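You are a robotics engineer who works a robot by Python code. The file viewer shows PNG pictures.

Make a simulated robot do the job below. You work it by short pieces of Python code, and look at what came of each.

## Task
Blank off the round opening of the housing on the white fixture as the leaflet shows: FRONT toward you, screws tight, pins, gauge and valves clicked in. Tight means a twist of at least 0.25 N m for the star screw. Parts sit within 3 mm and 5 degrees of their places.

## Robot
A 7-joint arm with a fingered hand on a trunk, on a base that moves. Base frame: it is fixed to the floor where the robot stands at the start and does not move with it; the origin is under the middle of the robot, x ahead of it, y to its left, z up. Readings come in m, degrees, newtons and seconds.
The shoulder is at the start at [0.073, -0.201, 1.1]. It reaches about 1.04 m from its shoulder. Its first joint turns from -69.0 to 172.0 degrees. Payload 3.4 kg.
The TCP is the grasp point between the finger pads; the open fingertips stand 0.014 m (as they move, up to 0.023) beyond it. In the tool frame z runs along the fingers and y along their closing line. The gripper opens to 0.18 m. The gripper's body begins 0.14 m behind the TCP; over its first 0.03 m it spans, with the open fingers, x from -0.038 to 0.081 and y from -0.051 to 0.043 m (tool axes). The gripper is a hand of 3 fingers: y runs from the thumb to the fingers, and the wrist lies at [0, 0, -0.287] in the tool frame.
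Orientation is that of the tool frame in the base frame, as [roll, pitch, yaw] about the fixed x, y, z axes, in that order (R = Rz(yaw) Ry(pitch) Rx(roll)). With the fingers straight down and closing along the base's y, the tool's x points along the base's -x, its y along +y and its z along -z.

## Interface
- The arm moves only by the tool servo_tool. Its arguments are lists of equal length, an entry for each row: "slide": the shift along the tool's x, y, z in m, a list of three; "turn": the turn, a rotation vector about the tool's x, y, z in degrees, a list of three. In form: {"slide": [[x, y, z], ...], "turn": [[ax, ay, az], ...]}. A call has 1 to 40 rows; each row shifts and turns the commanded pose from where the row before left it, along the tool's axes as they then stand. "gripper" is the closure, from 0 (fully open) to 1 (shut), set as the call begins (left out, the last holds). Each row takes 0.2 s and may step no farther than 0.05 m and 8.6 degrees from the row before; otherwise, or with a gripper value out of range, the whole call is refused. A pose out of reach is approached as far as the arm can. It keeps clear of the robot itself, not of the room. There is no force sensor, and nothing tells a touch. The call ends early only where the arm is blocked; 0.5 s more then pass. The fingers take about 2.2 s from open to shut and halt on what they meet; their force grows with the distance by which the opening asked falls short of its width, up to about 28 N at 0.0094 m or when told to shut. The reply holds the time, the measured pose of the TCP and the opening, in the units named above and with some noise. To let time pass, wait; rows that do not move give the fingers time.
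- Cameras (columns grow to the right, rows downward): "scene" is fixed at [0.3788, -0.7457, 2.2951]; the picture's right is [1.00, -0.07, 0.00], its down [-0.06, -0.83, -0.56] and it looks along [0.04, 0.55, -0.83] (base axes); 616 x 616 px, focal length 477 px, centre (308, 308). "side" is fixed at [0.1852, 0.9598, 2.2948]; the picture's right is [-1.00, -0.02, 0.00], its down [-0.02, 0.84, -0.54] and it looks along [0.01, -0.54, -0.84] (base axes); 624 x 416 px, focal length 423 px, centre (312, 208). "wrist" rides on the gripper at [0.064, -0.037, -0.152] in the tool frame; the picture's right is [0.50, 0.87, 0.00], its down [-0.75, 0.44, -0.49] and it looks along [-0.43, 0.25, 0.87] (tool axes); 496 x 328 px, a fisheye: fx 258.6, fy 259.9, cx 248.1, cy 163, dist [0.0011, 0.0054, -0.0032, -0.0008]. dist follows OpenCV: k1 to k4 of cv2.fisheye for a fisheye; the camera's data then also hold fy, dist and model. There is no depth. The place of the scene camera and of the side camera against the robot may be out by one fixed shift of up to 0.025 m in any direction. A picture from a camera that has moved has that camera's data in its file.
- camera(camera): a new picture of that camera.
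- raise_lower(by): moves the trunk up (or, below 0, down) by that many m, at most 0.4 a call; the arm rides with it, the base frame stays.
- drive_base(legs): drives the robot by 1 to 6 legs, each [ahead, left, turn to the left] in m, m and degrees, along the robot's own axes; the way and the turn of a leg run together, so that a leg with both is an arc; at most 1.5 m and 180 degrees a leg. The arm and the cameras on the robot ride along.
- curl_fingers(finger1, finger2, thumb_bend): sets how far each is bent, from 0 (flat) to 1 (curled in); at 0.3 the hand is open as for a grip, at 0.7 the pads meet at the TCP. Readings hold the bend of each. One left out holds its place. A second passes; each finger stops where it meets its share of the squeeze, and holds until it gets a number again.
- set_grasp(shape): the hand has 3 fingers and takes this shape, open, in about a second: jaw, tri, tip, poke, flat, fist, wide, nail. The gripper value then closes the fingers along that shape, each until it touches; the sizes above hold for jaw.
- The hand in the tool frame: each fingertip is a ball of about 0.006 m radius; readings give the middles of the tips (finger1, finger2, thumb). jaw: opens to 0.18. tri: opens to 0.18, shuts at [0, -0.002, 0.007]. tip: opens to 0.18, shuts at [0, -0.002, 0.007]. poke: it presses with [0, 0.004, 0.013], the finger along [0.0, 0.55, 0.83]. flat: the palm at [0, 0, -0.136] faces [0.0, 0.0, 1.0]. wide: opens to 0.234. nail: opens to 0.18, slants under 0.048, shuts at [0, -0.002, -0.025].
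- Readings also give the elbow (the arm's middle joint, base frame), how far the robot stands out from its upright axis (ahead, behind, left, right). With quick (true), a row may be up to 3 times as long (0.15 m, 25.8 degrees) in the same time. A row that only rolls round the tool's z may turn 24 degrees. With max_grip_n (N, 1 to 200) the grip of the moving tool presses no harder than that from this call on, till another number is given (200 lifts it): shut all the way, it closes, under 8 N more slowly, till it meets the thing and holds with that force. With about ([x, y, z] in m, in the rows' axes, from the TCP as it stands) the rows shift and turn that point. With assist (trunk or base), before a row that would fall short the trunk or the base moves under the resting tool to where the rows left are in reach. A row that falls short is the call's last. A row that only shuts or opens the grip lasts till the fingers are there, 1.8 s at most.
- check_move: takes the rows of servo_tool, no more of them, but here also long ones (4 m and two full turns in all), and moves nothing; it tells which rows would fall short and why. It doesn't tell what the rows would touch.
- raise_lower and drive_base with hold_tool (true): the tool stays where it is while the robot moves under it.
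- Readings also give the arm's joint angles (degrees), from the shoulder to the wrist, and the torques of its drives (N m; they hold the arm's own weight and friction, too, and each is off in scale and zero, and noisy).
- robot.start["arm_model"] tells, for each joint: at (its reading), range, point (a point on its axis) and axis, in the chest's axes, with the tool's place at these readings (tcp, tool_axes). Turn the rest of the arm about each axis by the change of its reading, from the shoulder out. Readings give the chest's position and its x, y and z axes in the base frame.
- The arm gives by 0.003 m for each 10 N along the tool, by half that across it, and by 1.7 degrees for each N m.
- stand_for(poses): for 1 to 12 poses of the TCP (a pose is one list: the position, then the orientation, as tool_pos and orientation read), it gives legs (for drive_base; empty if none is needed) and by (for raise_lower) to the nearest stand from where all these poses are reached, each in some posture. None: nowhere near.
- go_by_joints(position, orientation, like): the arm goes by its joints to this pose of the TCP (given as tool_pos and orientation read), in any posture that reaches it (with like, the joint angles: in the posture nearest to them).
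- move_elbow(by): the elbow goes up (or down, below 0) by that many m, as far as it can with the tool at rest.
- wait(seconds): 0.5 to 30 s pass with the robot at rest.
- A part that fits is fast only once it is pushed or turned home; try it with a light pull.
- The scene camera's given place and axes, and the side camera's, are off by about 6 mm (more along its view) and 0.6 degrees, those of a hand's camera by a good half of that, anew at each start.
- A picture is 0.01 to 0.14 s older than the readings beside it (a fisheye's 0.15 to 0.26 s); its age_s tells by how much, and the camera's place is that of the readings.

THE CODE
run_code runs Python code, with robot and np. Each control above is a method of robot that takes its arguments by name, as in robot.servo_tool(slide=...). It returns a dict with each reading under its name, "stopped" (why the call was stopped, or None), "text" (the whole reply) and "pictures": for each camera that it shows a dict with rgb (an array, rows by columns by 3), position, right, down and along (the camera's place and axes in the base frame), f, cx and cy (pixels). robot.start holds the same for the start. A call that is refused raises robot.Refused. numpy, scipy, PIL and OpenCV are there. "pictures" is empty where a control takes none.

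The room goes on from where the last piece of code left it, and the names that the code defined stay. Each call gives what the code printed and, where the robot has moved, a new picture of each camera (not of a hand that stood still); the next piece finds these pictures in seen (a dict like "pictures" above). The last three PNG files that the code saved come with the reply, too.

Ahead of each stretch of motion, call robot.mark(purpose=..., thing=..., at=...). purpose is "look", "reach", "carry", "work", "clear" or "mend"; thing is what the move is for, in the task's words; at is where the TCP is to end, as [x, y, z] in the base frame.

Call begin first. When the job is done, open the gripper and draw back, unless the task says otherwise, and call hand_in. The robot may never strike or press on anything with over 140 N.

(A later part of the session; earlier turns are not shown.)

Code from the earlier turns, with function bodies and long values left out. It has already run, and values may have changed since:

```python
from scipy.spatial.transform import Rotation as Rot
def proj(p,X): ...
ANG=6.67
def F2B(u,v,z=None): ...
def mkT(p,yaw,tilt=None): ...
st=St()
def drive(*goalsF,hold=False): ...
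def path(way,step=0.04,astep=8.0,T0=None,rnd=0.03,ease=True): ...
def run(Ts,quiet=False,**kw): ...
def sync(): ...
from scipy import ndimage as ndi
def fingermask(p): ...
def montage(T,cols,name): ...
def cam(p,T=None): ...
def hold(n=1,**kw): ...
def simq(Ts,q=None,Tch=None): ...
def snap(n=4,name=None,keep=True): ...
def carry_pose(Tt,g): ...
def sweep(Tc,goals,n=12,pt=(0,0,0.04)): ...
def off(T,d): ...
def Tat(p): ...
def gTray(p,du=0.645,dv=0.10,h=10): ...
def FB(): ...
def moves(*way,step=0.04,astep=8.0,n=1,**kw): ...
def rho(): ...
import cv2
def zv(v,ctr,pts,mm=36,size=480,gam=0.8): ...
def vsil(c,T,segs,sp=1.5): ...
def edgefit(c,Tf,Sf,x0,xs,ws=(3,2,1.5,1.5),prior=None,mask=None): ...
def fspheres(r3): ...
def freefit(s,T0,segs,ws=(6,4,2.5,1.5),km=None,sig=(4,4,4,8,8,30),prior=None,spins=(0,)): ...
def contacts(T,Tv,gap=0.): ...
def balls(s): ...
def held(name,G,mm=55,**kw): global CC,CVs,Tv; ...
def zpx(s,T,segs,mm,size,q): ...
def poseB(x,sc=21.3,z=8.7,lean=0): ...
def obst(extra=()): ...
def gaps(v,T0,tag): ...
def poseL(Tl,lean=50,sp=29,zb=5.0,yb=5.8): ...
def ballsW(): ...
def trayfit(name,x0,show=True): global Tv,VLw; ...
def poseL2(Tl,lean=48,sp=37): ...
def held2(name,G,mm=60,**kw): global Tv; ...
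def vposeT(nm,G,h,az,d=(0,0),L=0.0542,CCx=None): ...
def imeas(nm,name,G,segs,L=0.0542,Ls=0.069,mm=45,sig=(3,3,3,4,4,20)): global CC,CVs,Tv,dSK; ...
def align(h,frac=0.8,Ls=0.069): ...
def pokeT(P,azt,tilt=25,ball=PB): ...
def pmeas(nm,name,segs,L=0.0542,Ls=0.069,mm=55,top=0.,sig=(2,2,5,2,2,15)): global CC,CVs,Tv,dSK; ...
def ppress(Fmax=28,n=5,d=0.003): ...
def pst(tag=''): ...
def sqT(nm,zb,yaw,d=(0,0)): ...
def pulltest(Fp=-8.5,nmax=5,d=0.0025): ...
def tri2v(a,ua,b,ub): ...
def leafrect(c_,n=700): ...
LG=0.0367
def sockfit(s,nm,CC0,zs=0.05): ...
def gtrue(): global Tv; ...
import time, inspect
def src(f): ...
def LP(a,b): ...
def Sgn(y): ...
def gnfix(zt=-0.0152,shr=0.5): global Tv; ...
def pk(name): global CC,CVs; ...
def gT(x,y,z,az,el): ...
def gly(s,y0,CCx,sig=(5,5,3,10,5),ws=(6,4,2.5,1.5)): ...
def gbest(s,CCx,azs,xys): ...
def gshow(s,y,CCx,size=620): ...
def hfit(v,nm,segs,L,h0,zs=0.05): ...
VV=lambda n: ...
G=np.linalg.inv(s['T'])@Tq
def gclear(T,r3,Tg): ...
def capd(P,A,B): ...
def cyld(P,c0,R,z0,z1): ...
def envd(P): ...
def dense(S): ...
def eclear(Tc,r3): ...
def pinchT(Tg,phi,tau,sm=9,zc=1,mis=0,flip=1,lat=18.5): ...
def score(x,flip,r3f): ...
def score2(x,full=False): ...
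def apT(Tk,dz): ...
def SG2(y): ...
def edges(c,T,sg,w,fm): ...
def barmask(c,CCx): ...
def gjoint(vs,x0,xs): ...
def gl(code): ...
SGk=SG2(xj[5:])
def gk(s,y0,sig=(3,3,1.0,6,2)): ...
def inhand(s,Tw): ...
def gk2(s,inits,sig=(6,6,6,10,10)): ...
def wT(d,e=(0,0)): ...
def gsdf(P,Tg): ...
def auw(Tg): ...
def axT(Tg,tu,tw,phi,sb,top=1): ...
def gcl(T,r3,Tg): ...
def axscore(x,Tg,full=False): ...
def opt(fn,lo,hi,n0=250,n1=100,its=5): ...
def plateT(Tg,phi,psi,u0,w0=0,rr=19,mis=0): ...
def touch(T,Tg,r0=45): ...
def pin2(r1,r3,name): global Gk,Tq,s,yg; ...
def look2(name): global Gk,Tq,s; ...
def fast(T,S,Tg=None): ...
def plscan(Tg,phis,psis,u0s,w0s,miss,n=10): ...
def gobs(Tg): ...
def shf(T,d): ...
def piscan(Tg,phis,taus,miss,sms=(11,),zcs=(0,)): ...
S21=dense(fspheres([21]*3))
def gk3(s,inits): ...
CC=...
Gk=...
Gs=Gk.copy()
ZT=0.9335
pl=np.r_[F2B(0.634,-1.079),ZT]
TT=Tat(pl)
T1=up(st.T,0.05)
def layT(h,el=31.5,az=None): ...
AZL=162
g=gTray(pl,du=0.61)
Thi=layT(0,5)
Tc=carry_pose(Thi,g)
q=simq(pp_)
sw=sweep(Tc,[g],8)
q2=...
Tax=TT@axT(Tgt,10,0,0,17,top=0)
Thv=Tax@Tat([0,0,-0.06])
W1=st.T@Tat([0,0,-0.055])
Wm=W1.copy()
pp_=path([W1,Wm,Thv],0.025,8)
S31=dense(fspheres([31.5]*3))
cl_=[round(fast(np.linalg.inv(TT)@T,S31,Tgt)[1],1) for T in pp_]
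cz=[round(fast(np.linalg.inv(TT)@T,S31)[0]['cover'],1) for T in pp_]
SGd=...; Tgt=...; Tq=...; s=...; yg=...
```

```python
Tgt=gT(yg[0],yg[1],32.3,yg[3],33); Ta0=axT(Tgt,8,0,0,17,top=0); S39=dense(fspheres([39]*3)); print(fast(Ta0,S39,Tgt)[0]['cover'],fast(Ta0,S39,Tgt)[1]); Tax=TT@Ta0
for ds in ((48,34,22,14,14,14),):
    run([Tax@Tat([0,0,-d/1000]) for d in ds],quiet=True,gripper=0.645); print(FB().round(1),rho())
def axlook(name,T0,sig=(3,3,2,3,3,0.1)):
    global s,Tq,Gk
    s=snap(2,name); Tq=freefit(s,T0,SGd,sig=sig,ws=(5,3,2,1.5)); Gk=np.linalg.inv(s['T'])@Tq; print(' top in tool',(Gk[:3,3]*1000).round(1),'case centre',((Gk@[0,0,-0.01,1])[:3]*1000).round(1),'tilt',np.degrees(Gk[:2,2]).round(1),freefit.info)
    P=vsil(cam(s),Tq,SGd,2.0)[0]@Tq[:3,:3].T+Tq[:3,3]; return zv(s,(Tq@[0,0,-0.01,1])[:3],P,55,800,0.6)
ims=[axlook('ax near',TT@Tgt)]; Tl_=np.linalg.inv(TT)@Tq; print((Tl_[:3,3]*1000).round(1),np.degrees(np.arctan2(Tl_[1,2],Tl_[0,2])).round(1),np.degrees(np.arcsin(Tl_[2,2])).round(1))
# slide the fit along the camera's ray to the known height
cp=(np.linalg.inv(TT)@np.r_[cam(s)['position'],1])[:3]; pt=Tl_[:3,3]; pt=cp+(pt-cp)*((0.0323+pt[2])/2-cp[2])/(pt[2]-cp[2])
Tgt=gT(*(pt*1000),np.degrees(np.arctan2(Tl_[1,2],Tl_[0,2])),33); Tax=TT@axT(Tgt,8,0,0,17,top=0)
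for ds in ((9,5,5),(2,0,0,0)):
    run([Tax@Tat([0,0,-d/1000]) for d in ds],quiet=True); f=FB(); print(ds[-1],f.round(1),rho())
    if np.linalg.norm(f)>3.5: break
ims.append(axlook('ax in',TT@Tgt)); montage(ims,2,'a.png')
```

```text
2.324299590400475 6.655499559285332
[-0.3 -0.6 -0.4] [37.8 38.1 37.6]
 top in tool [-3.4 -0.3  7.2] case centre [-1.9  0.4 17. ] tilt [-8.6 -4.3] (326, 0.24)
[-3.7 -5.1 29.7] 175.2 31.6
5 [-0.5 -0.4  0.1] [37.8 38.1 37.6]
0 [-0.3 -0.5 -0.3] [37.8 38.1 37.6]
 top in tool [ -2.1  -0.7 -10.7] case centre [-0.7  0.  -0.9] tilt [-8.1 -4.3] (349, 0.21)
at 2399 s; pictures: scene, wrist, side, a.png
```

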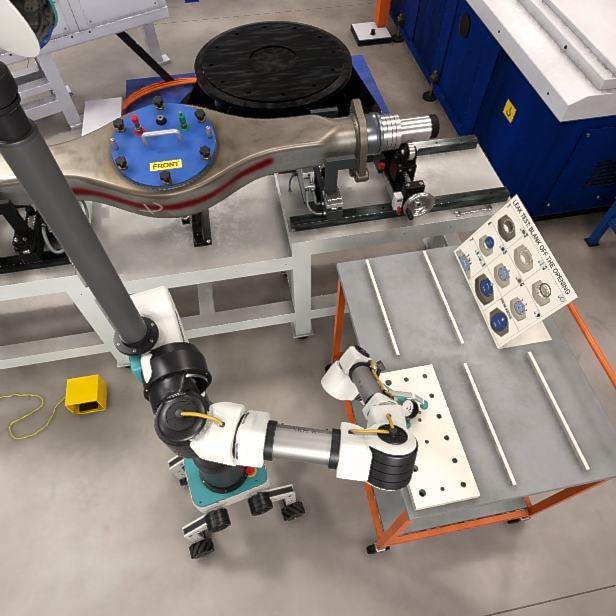

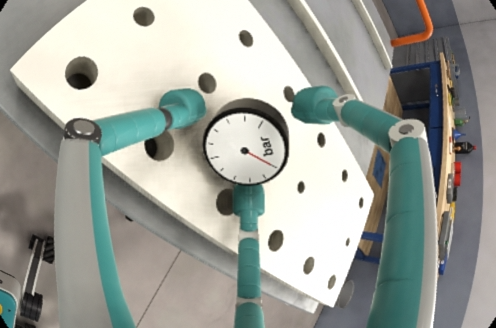

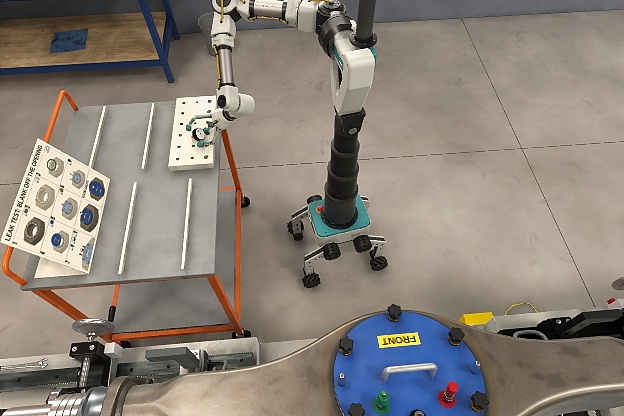

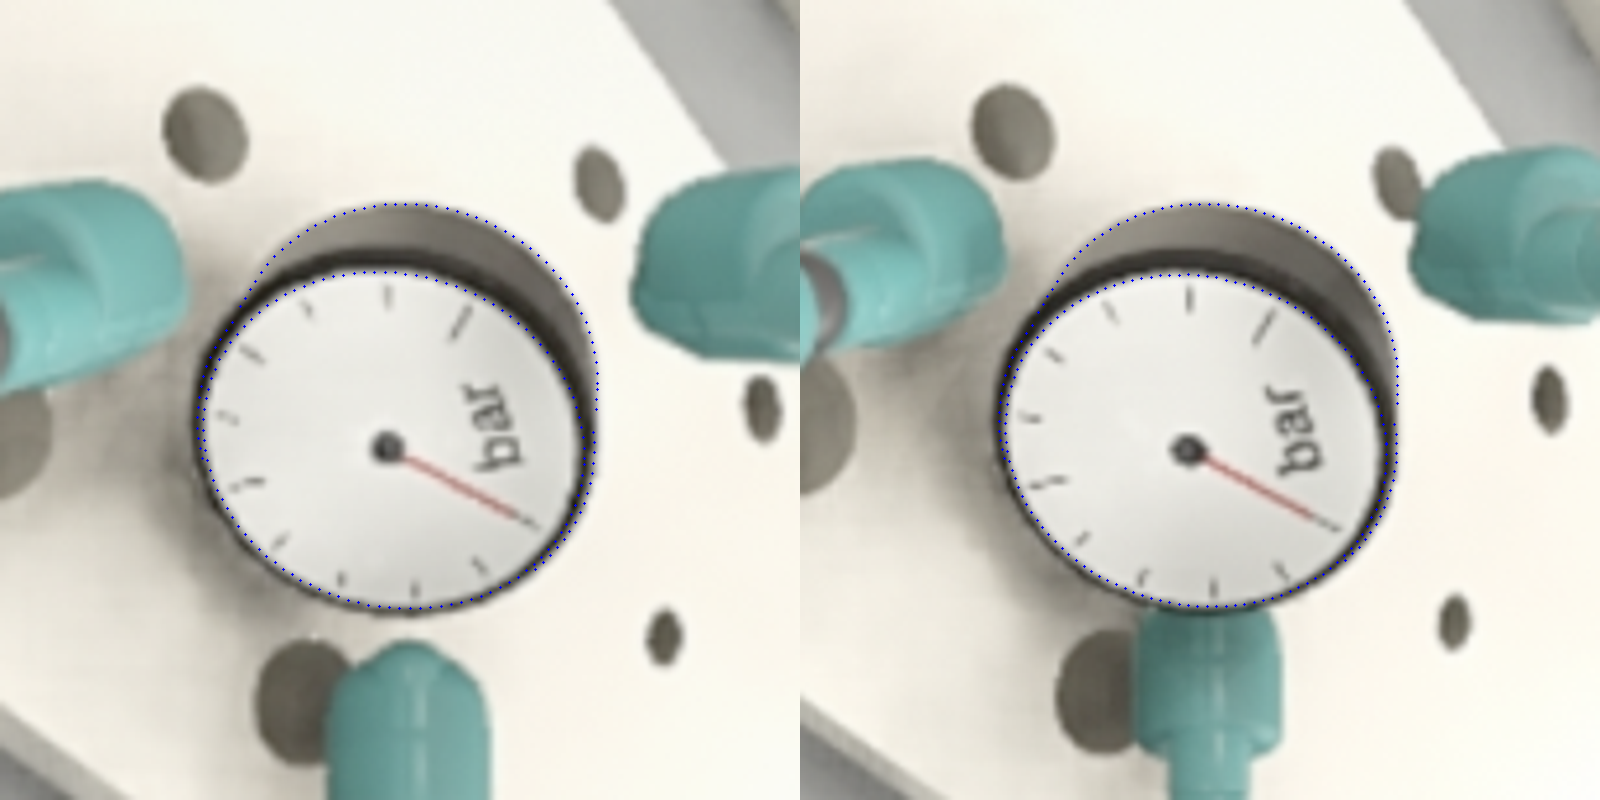

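```python
Ta=st.T.copy(); robot.mark(purpose='carry',thing='gauge',at=[round(float(x),3) for x in sqT('gauge',0.040,60)[:3,3]])
run([off(Ta,[0,0,d/1000]) for d in (0.3,0.6,0.9,1.2,8,22,36,45,45.2,45.4)],quiet=True,gripper=0.76,max_grip_n=8); print(rho(),FB().round(1))
montage([axlook('ax lifted',st.T@Gk,(3,3,3,6,6,0.1))],1,'a.png'); print(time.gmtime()[3:6])
```

```text
[23.7 30.7 30.7] [-0.2  0.1 -1.9]
 top in tool [ -5.6  -3.1 -17.1] case centre [-1.9 -0.8 -8.1] tilt [-21.3 -12.7] (287, 0.19)
(20, 15, 25)
at 2402 s; pictures: scene, wrist, side, a.png
```

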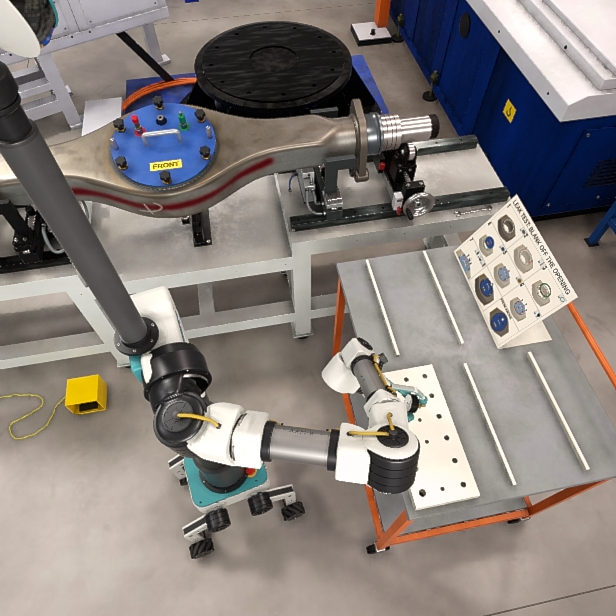

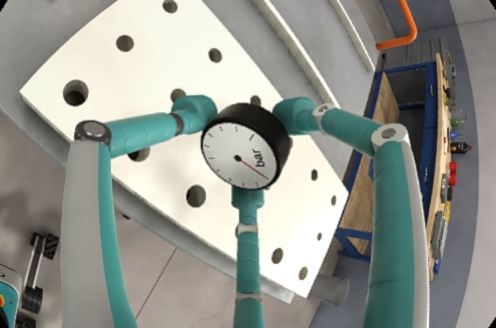

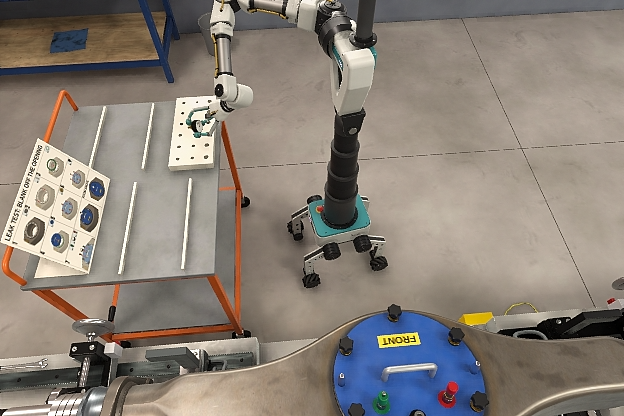

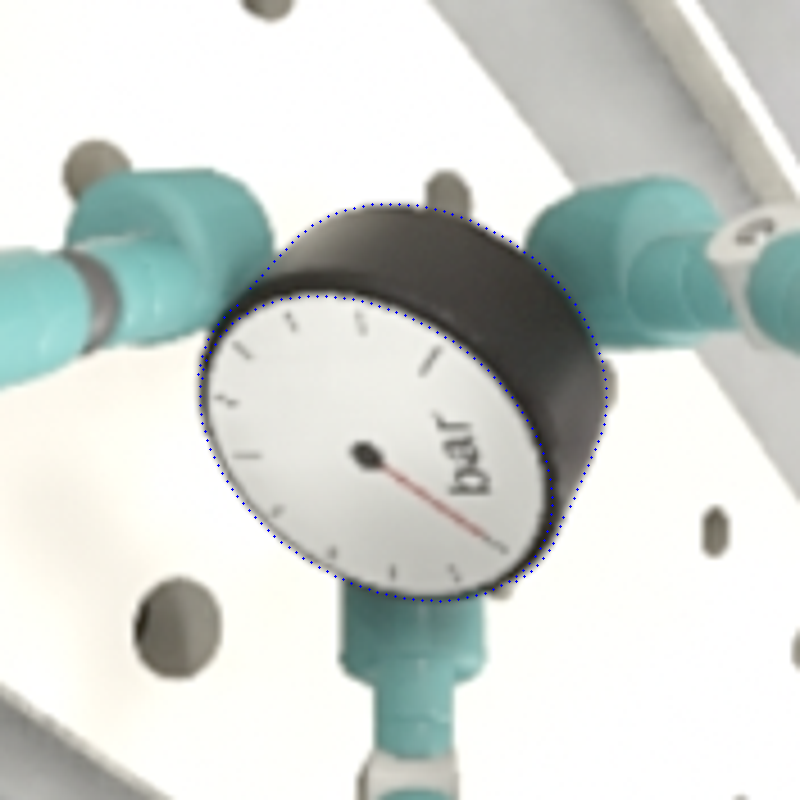

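```python
def holefit(s,uv_,r0=7.0):
    p0=np.r_[F2B(*uv_),ZT]; c=cam(s); fm=fingermask(c).astype(np.uint8); cv2.fillPoly(fm,[cv2.convexHull(vsil(c,s['T']@Gk,SGk,1.0)[1].round().astype(np.int32))],1); fm=cv2.dilate(fm,np.ones((5,5)))
    # dark blob nearest to the expected place, in a top view
    xs=np.arange(-20,20.1,0.5); X,Y=np.meshgrid(xs,xs); Pw=p0+np.c_[X.ravel(),Y.ravel(),0*X.ravel()]/1000; uv=proj(c,Pw).astype(np.float32)
    I=cv2.remap(s['rgb'].astype(np.float32).mean(2),uv[:,0].reshape(X.shape),uv[:,1].reshape(X.shape),cv2.INTER_LINEAR); M=cv2.remap(fm,uv[:,0].reshape(X.shape),uv[:,1].reshape(X.shape),cv2.INTER_NEAREST,borderValue=1)
    bg=np.median(I[M==0]) if (M==0).any() else 0; lab,nl=ndi.label((I<bg*0.74)&(M==0))
    if nl==0: return None
    j=min(range(1,nl+1),key=lambda j:np.hypot(X[lab==j].mean(),Y[lab==j].mean())+(50 if (lab==j).sum()<120 else 0)); m=lab==j
    return np.round([X[m].mean(),Y[m].mean(),np.sqrt(m.sum()*0.25/np.pi)*2,(ndi.binary_dilation(m)&(M>0)).sum()],1)
for v in (VV('ax hover'),s):
    print(v['name'],{uv_:holefit(v,uv_) for uv_ in ((0.605,-1.046),(0.605,-1.112),(0.662,-1.046),(0.662,-1.112),(0.662,-1.178),(0.722,-0.98),(0.722,-1.046),(0.722,-1.112))})
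def upT(hp,h,yawF,G):
    T=mkT([0,0,0],yawF+ANG); ax=T[:3,:3]@G[:3,2]; T[:3,:3]=Rot.align_vectors([[0,0,1]],[ax])[0].as_matrix()@T[:3,:3]; T[:3,3]=hp+[0,0,h]-T[:3,:3]@(G@[0,0,-0.0505,1])[:3]; return T
for uv_ in ((0.722,-1.046),(0.662,-1.046),(0.605,-1.046)):
    hp=np.r_[F2B(*uv_),ZT]; pp_=path([upT(hp,0.05,-30,Gk),upT(hp,-0.014,-30,Gk)],0.03,8); q=simq(pp_); S=dense(fspheres(rho())); print(uv_,q[-1,:7].round(),q[:,7].max().round(1),round(fast(np.linalg.inv(Tat(hp))@pp_[-1],S)[0]['cover'],1),min(round(fast(np.linalg.inv(Tat(hp))@T,S)[0]['cover'],1) for T in pp_[:-4]))
```

```text
ax hover {(0.605, -1.046): array([-4.6, -4.8,  9.8, 33. ]), (0.605, -1.112): None, (0.662, -1.046): array([-0.5,  0.5, 15.5,  0. ]), (0.662, -1.112): array([15.7,  9.2,  8. , 10. ]), (0.662, -1.178): array([-0.2,  0.4, 11.3, 16. ]), (0.722, -0.98): array([-6. , -9. ,  0.6,  2. ]), (0.722, -1.046): array([-0.6,  0.7, 16. ,  0. ]), (0.722, -1.112): array([-0.6,  0.8, 16.1,  0. ])}
ax lifted {(0.605, -1.046): array([-4. , -6.2,  9.5, 33. ]), (0.605, -1.112): array([-1.2,  0.4, 20.3,  0. ]), (0.662, -1.046): array([-0.6,  4.3,  8.1, 29. ]), (0.662, -1.112): None, (0.662, -1.178): None, (0.722, -0.98): array([-1.5, -1. , 15.5, 18. ]), (0.722, -1.046): array([-1.6, -0.4, 15.6,  0. ]), (0.722, -1.112): array([ 1. ,  2.6, 10.4, 28. ])}
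(0.722, -1.046) [ 75.  22. -97.  20. -59.  83. -58.] 0.0 -4.2 49.7
(0.662, -1.046) [ 76.  36. -99.  50. -61.  74. -44.] 0.0 -4.2 49.7
(0.605, -1.046) [  78.   44. -102.   67.  -63.   67.  -36.] 0.0 -4.2 49.7
at 2402 s; pictures: none, as the robot has not moved
```

```python
import time,inspect
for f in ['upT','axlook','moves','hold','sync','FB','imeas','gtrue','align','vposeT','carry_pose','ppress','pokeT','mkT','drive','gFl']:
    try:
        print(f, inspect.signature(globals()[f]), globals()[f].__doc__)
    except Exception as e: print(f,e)
print(np.round(Gk,4))
hp=np.r_[F2B(0.662,-1.046),ZT]
print(hp, np.round(upT(hp,0.02,-30,Gk),4))
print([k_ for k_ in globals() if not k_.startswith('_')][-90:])
```

```text
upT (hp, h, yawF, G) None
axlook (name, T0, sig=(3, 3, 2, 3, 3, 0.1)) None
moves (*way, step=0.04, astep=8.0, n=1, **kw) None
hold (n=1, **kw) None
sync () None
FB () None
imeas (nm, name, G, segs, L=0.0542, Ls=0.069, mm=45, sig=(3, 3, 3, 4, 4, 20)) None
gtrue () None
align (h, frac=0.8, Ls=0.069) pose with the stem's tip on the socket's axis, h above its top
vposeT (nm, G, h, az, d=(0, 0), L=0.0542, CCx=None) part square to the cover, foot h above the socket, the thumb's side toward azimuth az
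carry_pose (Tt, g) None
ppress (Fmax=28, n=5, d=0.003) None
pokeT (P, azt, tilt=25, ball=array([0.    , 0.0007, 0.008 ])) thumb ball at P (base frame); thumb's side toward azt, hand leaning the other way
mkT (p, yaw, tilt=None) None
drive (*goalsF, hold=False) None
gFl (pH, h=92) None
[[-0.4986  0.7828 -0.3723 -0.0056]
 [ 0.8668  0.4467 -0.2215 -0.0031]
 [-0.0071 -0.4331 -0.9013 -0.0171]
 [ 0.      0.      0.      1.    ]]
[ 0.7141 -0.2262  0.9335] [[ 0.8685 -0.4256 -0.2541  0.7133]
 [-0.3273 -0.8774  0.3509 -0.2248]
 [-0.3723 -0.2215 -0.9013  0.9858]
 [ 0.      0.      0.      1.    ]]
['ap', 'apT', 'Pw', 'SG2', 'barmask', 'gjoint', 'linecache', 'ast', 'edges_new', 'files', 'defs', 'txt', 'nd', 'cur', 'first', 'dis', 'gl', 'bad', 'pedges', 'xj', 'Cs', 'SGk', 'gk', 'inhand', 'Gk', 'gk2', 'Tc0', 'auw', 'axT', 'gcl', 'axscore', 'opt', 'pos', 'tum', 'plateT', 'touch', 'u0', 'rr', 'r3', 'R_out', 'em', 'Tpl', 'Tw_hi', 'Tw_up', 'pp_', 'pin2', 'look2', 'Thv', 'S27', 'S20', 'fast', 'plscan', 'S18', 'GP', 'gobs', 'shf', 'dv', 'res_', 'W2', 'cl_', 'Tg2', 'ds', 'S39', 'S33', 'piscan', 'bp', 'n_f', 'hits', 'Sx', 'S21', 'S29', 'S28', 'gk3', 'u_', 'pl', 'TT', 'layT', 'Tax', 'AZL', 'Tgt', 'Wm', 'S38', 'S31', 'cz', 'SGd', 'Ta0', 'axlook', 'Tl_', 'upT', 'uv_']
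at 2402 s; pictures: none, as the robot has not moved
```

```python
print(np.round(Tq,4))
hp=np.r_[F2B(0.662,-1.046),ZT]+np.array([-0.001,0.0005,0])
Tt_=upT(hp,0.012,-30,Gk)
robot.mark(purpose='mend',thing='gauge',at=[float(x) for x in Tt_[:3,3]])
Tm_=upT(hp,0.035,-30,Gk)
r=moves(Tm_,Tt_,step=0.02,astep=5,n=3)
print(r['stopped'],r['tool_pos'],r['orientation'])
out=axlook('u1',Tt_)
print(out, np.round(Gk,4))
```

```text
[[-0.0894  0.2685 -0.9591  0.6775]
 [-0.996  -0.021   0.087  -0.2661]
 [ 0.0032  0.9631  0.2693  1.0117]
 [ 0.      0.      0.      1.    ]]
None [0.7109, -0.2234, 0.9781] [-166.0, 22.1, -20.4]
 top in tool [1.5 1.7 2.2] case centre [ 1.1  1.5 -7.8] tilt [2.  1.2] (279, 0.58)
[[[211 207 199]
  [212 208 200]
  [214 210 202]
  ...
  [224 220 208]
  [224 220 208]
  [224 220 208]]

 [[211 206 198]
  [212 207 199]
  [214 209 201]
  ...
  [224 220 208]
  [224 220 208]
  [224 220 208]]

 [[210 206 198]
  [211 207 199]
  [213 209 201]
  ...
  [224 220 208]
  [224 220 208]
  [224 220 208]]

 ...

 [[186 187 182]
  [184 185 181]
  [182 183 178]
  ...
  [197 191 184]
  [197 191 184]
  [197 191 184]]

 [[185 186 181]
  [183 184 180]
  [181 182 177]
  ...
  [197 191 184]
  [197 191 184]
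  [197 191 184]]

 [[184 186 180]
  [182 183 179]
  [180 181 176]
  ...
  [197 191 184]
  [197 191 184]
  [197 191 184]]] [[ 0.9994 -0.0032  0.0355  0.0015]
 [ 0.0025  0.9998  0.0202  0.0017]
 [-0.0356 -0.0201  0.9992  0.0022]
 [ 0.      0.      0.      1.    ]]
at 2406 s; pictures: scene, wrist, side
```

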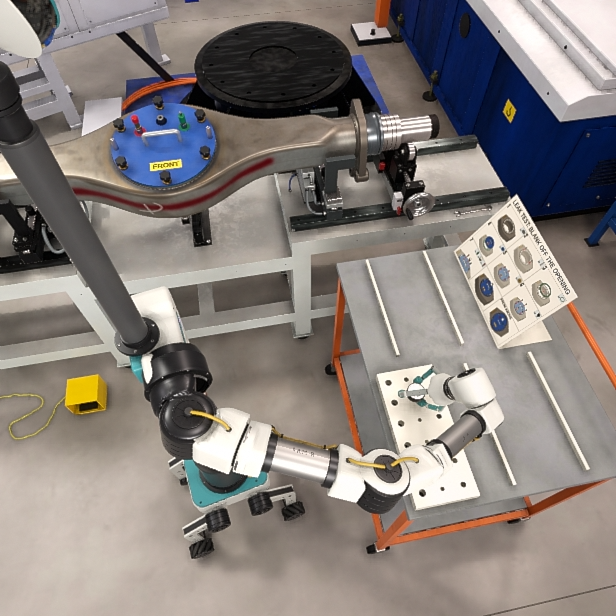

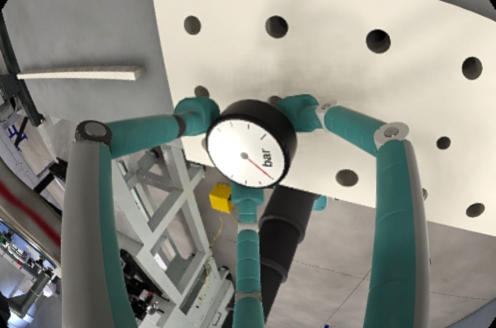

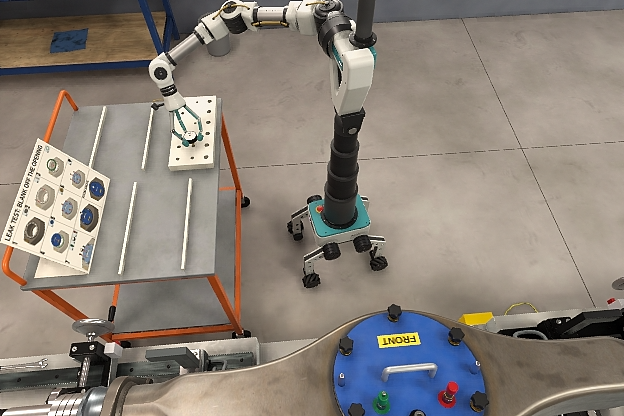

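```python
Gk0=np.array([[-0.4986,0.7828,-0.3723,-0.0056],[0.8668,0.4467,-0.2215,-0.0031],[-0.0071,-0.4331,-0.9013,-0.0171],[0,0,0,1]])
u_s,_s,v_s=np.linalg.svd(Gk0[:3,:3]); Gk0[:3,:3]=u_s@v_s
Gk=Gk0.copy()
out=axlook('u2',Tq@Gk0)
print(np.round(Gk,4))
Wg=Tq@Gk
print(np.round(Wg,4), 'LG',LG)
tip_=Wg[:3,3]-Wg[:3,2]*(LG+0.015)
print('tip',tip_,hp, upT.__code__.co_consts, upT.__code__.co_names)
from PIL import Image
Image.fromarray(out).resize((992,656),Image.LANCZOS).save('u2.png')
print(FB())
```

```text
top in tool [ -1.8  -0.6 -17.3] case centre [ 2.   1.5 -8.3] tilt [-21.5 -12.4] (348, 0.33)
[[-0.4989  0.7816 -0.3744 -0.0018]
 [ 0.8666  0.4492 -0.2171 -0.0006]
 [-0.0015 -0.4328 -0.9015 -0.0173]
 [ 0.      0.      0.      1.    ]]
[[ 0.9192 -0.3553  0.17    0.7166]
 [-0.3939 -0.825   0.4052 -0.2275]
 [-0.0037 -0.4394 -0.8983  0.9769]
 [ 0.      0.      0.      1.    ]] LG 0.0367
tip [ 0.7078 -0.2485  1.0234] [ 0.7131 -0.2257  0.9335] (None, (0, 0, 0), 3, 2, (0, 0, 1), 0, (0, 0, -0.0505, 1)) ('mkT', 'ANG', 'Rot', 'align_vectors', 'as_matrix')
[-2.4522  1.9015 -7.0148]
at 2406 s; pictures: u2.png
```

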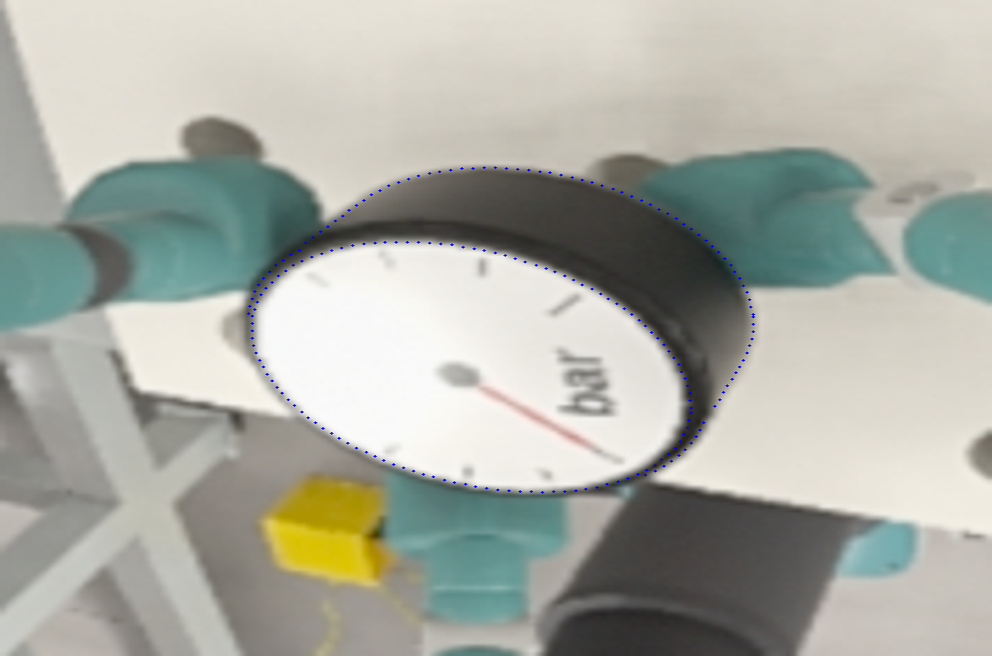

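```python
print(np.round(Tq,4))
tip_=Tq[:3,3]-Tq[:3,2]*0.0505
print('tip-hp',(tip_-hp)*1000)
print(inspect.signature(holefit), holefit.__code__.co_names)
pw=seen['wrist']
import cv2
def prj(P,p=pw):
    d=np.asarray(P)-np.array(p['position']); c=np.array([d@p['right'],d@p['down'],d@p['along']])
    th=np.arctan2(np.hypot(c[0],c[1]),c[2]); kk=[0.0011,0.0054,-0.0032,-0.0008]
    td=th*(1+kk[0]*th**2+kk[1]*th**4+kk[2]*th**6+kk[3]*th**8); rr_=np.hypot(c[0],c[1])
    return np.array([248.1+258.6*td*c[0]/rr_,163+259.9*td*c[1]/rr_])
im=cv2.resize(np.ascontiguousarray(pw['rgb']),None,fx=3,fy=3,interpolation=cv2.INTER_CUBIC)
for a_ in np.linspace(0,6.28,24):
    q_=prj(hp+0.0078*np.array([np.cos(a_),np.sin(a_),0])); cv2.circle(im,(int(q_[0]*3+1),int(q_[1]*3+1)),1,(255,0,0),-1)
    q_=prj(tip_+0.005*np.array([np.cos(a_),np.sin(a_),0])); cv2.circle(im,(int(q_[0]*3+1),int(q_[1]*3+1)),1,(0,255,0),-1)
    q_=prj(np.r_[F2B(0.722,-1.046),ZT]+np.array([-0.001,0.0005,0])+0.0078*np.array([np.cos(a_),np.sin(a_),0])); cv2.circle(im,(int(q_[0]*3+1),int(q_[1]*3+1)),1,(0,0,255),-1)
Image.fromarray(im[0:700,400:1300]).save('u3.png')
```

```text
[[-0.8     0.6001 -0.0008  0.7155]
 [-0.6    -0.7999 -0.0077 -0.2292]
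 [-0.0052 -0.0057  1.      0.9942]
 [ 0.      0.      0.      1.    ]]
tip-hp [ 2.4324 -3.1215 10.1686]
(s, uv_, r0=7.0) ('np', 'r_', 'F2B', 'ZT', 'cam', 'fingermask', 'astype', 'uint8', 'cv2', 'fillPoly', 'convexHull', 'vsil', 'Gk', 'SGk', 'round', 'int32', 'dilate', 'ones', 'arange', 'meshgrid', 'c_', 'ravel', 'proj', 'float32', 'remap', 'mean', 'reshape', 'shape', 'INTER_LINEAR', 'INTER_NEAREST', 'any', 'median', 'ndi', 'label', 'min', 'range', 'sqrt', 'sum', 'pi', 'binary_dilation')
at 2406 s; pictures: u3.png
```

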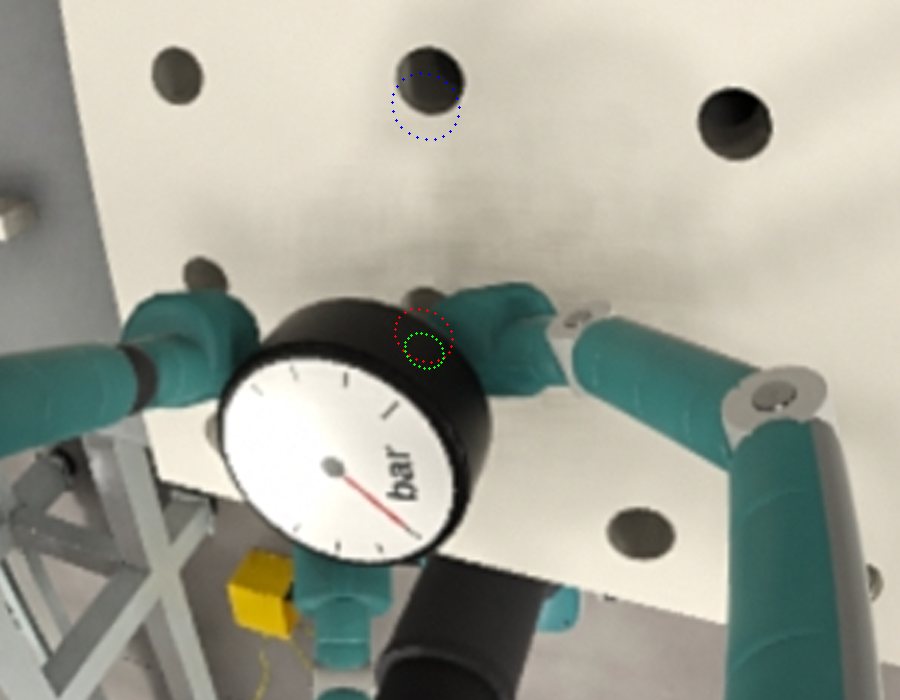

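```python
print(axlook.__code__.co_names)
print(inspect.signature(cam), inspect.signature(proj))
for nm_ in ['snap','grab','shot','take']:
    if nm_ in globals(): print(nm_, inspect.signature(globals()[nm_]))
def bp_(px,py,z,p=pw):
    x=(px-248.1)/258.6; y=(py-163)/259.9; th=np.hypot(x,y)
    d=np.sin(th)/th*(x*np.array(p['right'])+y*np.array(p['down']))+np.cos(th)*np.array(p['along'])
    o=np.array(p['position']); return o+d*(z-o[2])/d[2]
for px,py in [(430,80),(735,123),(177,75),(641,533)]:
    print(np.round(bp_((px+400-1)/3,(py-1)/3,ZT),4))
print(F2B(0.722,-1.046),F2B(0.662,-1.046), pw['position'], pw.get('age_s'))
```

```text
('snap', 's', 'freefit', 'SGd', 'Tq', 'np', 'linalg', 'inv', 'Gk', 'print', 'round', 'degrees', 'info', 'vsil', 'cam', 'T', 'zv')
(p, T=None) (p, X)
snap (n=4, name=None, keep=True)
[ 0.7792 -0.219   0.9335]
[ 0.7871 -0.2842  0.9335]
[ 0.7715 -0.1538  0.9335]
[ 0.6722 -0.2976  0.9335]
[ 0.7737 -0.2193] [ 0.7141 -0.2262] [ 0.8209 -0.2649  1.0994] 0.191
at 2406 s; pictures: none, as the robot has not moved
```

```python
s=snap(3,'u4')
for uv in [(0.722,-1.046),(0.722,-1.111),(0.722,-0.981)]:
    try: print(uv,holefit(s,uv,8.0))
    except Exception as e: print(uv,'err',e)
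print(type(s), list(s.keys()) if isinstance(s,dict) else len(s))
try:
    p_=s['wrist'] if 'wrist' in s else s
    print([ (k_,type(v_)) for k_,v_ in p_.items()])
except Exception as e: print(e)
```

```text
(0.722, -1.046) [ 1.6 -2.2 16.   0. ]
(0.722, -1.111) [ 1.8 -2.9 16.1  0. ]
(0.722, -0.981) [ 1.4 -1.3 15.8  0. ]
<class 'dict'> ['position', 'right', 'down', 'along', 'f', 'cx', 'cy', 'fy', 'dist', 'model', 'age_s', 'rgb', 'r', 'Tm', 'Tc', 'T', 'rd', 'name']
[('position', <class 'numpy.ndarray'>), ('right', <class 'numpy.ndarray'>), ('down', <class 'numpy.ndarray'>), ('along', <class 'numpy.ndarray'>), ('f', <class 'float'>), ('cx', <class 'float'>), ('cy', <class 'float'>), ('fy', <class 'float'>), ('dist', <class 'numpy.ndarray'>), ('model', <class 'str'>), ('age_s', <class 'float'>), ('rgb', <class 'numpy.ndarray'>), ('r', <class 'dict'>), ('Tm', <class 'numpy.ndarray'>), ('Tc', <class 'numpy.ndarray'>), ('T', <class 'numpy.ndarray'>), ('rd', <class 'dict'>), ('name', <class 'str'>)]
at 2406 s; pictures: none, as the robot has not moved
```

```python
def dz_(T,d):
    T2=T.copy(); T2[:3,3]+=np.array(d); return T2
F0_=FB(); print(F0_)
Tl1=dz_(Tt_,[0.0002,0.0004,-0.013])
robot.mark(purpose='mend',thing='gauge',at=[float(x) for x in dz_(Tl1,[0,0,-0.006])[:3,3]])
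r=moves(Tl1,step=0.005,n=2); F1_=FB(); print(r['tool_pos'],F1_-F0_)
if abs((F1_-F0_)[2])<6:
    Tl1=dz_(Tl1,[0,0,-0.005]); r=moves(Tl1,step=0.003,n=3); F1_=FB(); print(r['tool_pos'],F1_-F0_)
out=axlook('u5',np.array(s['T'])@Gk if False else dz_(Tq,[0,0,r['tool_pos'][2]-0.9781]))
tip_=Tq[:3,3]-Tq[:3,2]*0.0505
print('tip-hp',(tip_-hp)*1000, Tq[:3,2])
```

```text
[-2.4522  1.9015 -7.0148]
[0.713, -0.2238, 0.965] [-0.0304 -0.0361  0.0099]
[0.7109, -0.2239, 0.9587] [ 0.0598 -0.0178 -0.0265]
 top in tool [ -1.9  -0.6 -16.7] case centre [ 1.8  1.6 -7.7] tilt [-21.5 -12.9] (349, 0.32)
tip-hp [ 2.2674 -2.8846 -8.3086] [0.0008 0.0008 1.    ]
at 2409 s; pictures: scene, wrist, side
```

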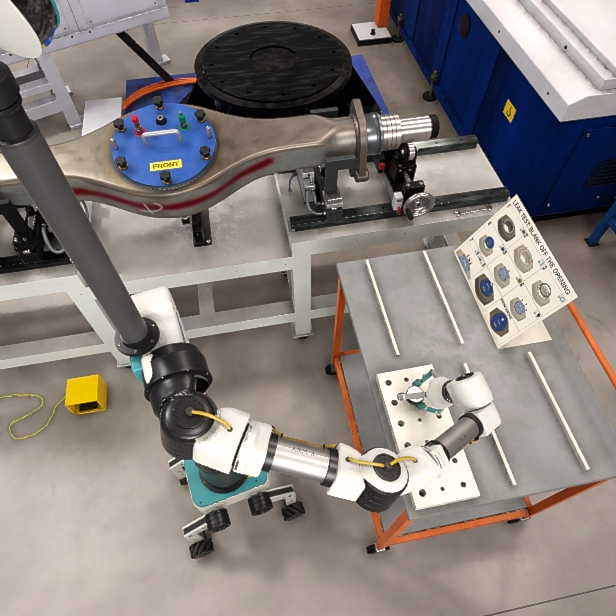

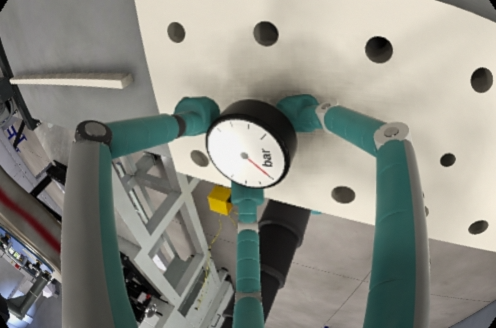

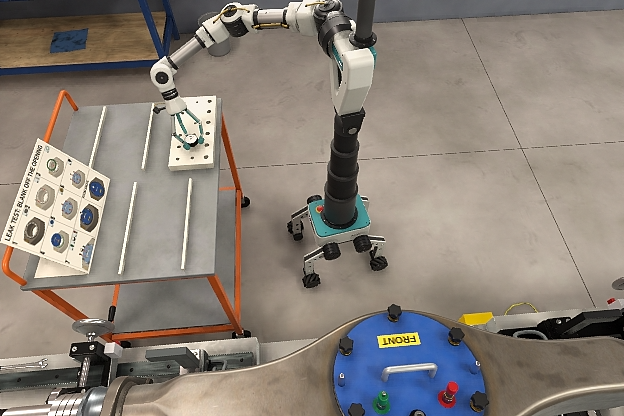

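```python
rr0=r
print({k_:v_ for k_,v_ in r.items() if k_ not in ('text','pictures')})
Tn=np.array(s['T']); 
s=snap(1,'u6'); Tn=np.array(s['T']); print(np.round(Tn,4))
```

```text
{'stopped': None, 'time_s': 2408.8, 'tool_pos': [0.7109, -0.2239, 0.9587], 'orientation': [-166.0, 22.1, -20.4], 'grip_width': 0.0461, 'shape': 'jaw', 'bend': [0.62, 0.61, 0.6], 'fingertips': [[0.0215, 0.0118, 0.0062], [-0.0245, 0.0131, 0.006], [-0.0003, -0.0273, 0.0056]], 'joint angles': [77.0, 37.5, -99.9, 53.6, -60.9, 72.5, -42.1], 'joint torques': [28.76, 2.37, 9.58, -0.06, 0.85, 0.0, 0.02], 'elbow': [0.5083, -0.5333, 1.3183], "joints allow a turn about the tool's z of": [230.0, -130.0], 'trunk travel left (down, up)': [-0.498, 0.044], 'robot x, y, heading': [0.0674, -0.239, 16.9], 'stands out': [0.742, 0.287, 0.267, 0.488], 'chest position': [0.0752, -0.2437, 1.3933], 'chest axes': [[0.9565, 0.2916, -0.0048], [-0.2915, 0.9565, 0.0046], [0.0059, -0.003, 1.0]]}
[[ 0.8684 -0.4235 -0.2578  0.7125]
 [-0.323  -0.8777  0.354  -0.2239]
 [-0.3762 -0.2241 -0.899   0.9598]
 [ 0.      0.      0.      1.    ]]
at 2409 s; pictures: none, as the robot has not moved
```

```python
robot.mark(purpose='mend',thing='gauge',at=[float(x) for x in dz_(Tl1,[0,0,0.004])[:3,3]])
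Tl2=dz_(Tl1,[0,0,0.004])
r=moves(dz_(Tl1,[0,0,0.0003]),dz_(Tl1,[0,0,0.001]),dz_(Tl1,[0,0,0.0025]),Tl2,step=0.003,n=4,gripper=0.56)
print(r['fingertips'],FB()-F0_)
out=axlook('u7',dz_(Tq,[0,0,-0.005]))
tip_=Tq[:3,3]-Tq[:3,2]*0.0505
print('tip-hp',(tip_-hp)*1000, Tq[:3,2], Tq[:3,3])
Image.fromarray(out).resize((992,656),Image.LANCZOS).save('u2.png')
```

```text
[[0.0395, 0.0215, 0.0062], [-0.0395, 0.0218, 0.0072], [-0.0002, -0.0461, 0.0065]] [ 1.1296 -0.4663  3.2134]
 top in tool [ 2.9  1.4 -7.7] case centre [7.  3.5 1.2] tilt [-23.5 -12.3] (380, 0.25)
tip-hp [  5.4611  -3.3903 -14.5844] [-0.0429  0.007   0.9991] [ 0.7164 -0.2288  0.9694]
at 2410 s; pictures: scene, wrist, side, u2.png
```

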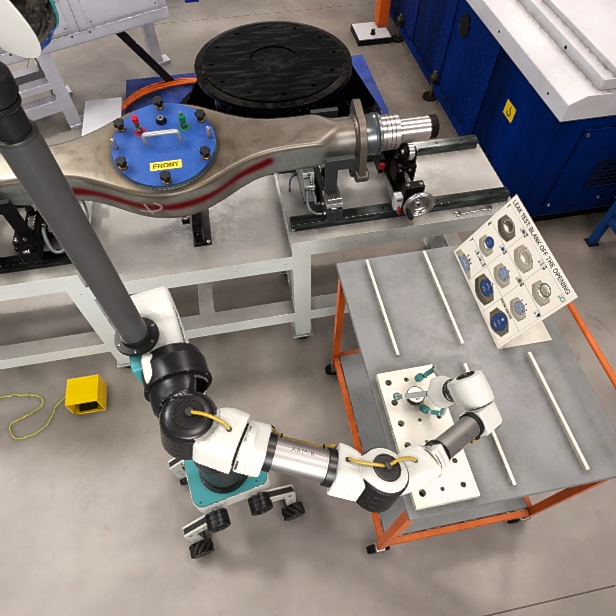

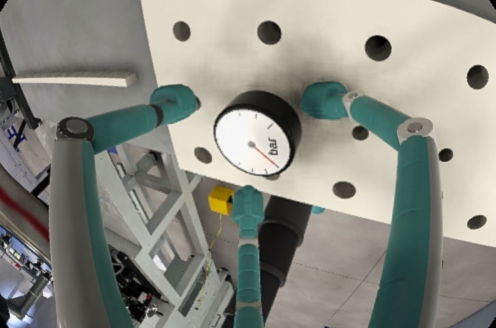

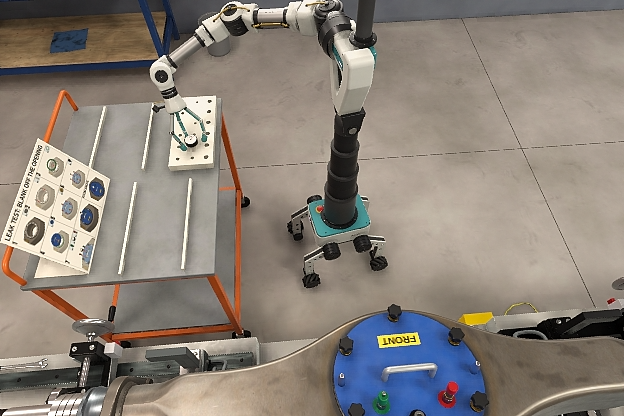

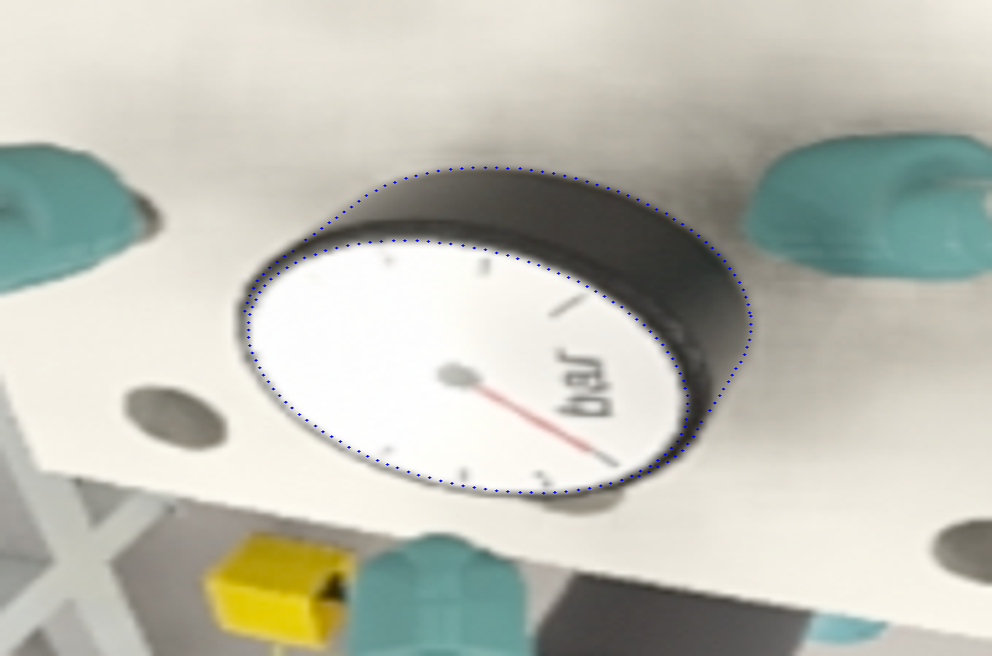

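```python
pg=Tq[:3,3].copy(); pg[2]=ZT+0.0365-0.0106
Tgv=mkT(pg,-30+ANG)
robot.mark(purpose='reach',thing='gauge',at=[float(x) for x in pg])
r=moves(Tgv,step=0.003,astep=5,n=3,gripper=0.58)
print(r['stopped'],r['tool_pos'],r['orientation'],r['joint angles'])
out=axlook('u8',Tq)
print(Tq[:3,3],Tq[:3,2],np.round(Gk,4))
Image.fromarray(out).resize((992,656),Image.LANCZOS).save('u2.png')
```

```text
None [0.7162, -0.2281, 0.9592] [-179.9, 0.0, -23.4] [89.7, 32.7, -113.3, 67.8, -81.3, 68.1, -16.0]
 top in tool [  0.1  -0.5 -10.8] case centre [ 0.6 -0.8 -0.8] tilt [-2.6  1.4] (350, 0.31)
[ 0.7167 -0.2284  0.9702] [-0.052  -0.0067  0.9986] [[-0.4946  0.8679 -0.0451  0.0001]
 [ 0.868   0.496   0.0251 -0.0005]
 [ 0.0441 -0.0267 -0.9987 -0.0108]
 [ 0.      0.      0.      1.    ]]
at 2412 s; pictures: scene, wrist, side, u2.png
```

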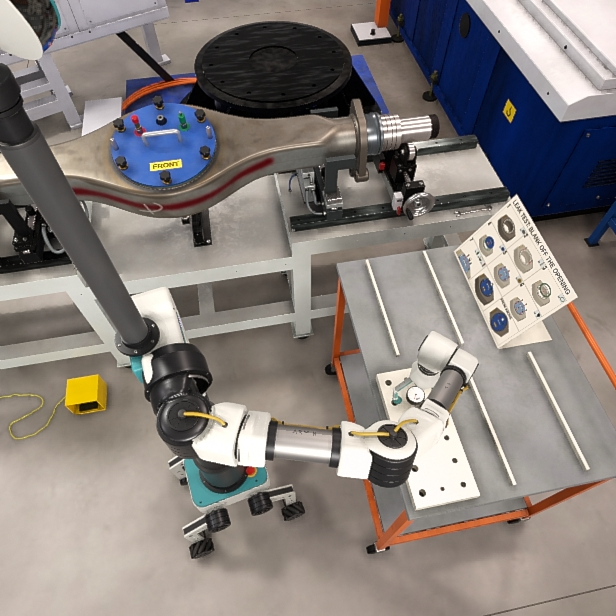

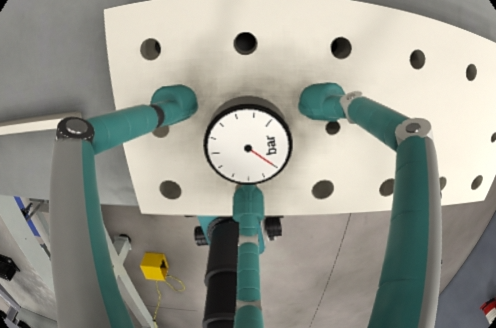

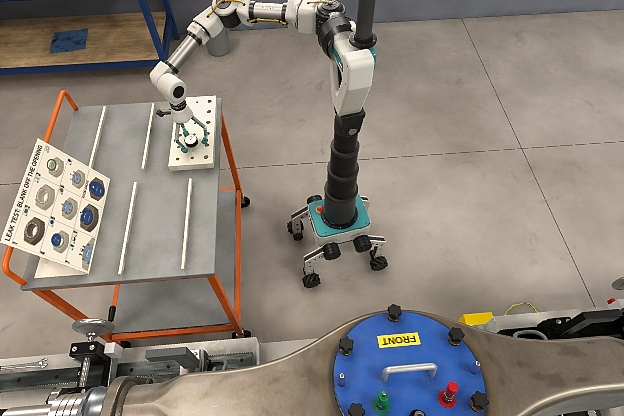

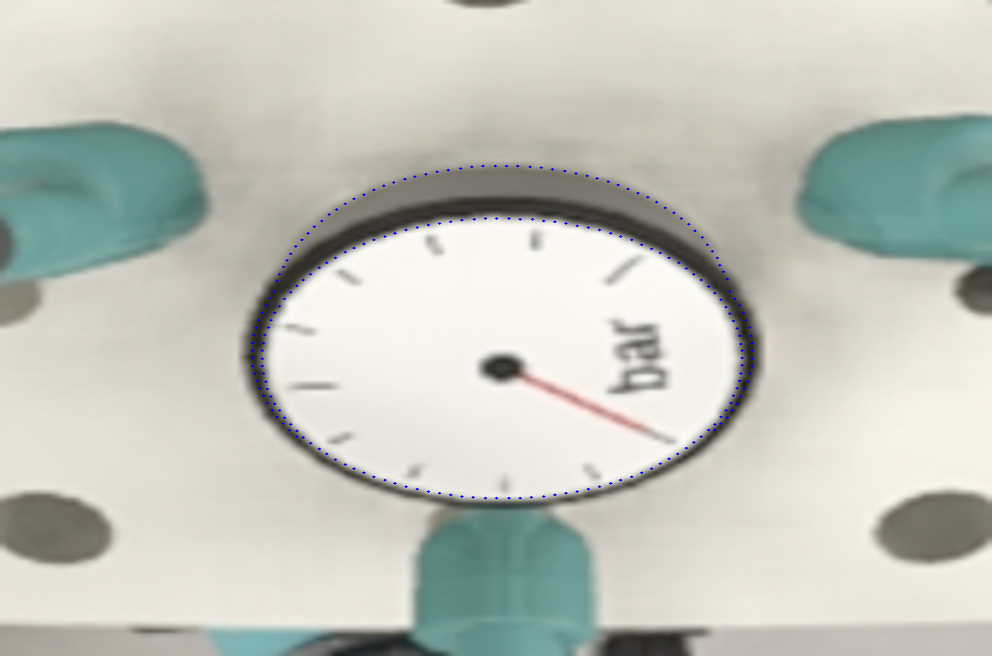

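```python
print(np.round(G,4))
robot.mark(purpose='carry',thing='gauge',at=[float(x) for x in dz_(Tgv,[0,0,0.05])[:3,3]])
r=hold(2,gripper=0.76,max_grip_n=8)
print(r['fingertips'],r['grip_width'])
r=moves(dz_(Tgv,[0,0,0.02]),dz_(Tgv,[0,0,0.05]),step=0.012,n=3)
print(r['fingertips'],r['grip_width'])
out=axlook('u9',dz_(Tq,[0,0,0.05]))
print(Tq[:3,3],Tq[:3,2],np.round(Gk,4))
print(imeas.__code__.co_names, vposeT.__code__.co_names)
```

```text
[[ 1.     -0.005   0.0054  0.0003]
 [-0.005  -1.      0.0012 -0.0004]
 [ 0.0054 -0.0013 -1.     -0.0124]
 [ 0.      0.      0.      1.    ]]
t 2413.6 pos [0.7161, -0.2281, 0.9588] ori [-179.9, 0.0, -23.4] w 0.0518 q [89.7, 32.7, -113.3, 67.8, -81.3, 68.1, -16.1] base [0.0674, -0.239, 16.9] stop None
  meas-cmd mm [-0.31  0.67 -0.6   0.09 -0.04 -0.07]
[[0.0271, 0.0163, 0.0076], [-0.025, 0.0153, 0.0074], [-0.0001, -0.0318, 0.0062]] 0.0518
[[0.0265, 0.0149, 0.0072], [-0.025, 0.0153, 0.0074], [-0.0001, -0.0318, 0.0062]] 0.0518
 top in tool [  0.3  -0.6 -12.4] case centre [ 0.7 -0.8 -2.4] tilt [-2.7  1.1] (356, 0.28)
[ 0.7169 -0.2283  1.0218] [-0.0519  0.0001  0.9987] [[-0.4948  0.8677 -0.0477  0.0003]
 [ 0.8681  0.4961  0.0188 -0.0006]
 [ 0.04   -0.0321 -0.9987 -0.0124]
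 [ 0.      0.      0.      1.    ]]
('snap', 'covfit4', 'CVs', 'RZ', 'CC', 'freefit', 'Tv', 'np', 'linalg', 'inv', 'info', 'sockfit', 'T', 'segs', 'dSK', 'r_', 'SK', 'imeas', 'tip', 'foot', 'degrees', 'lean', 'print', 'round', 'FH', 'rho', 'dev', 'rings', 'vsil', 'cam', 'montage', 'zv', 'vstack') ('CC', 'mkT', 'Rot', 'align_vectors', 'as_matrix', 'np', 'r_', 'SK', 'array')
at 2416 s; pictures: scene, wrist, side
```

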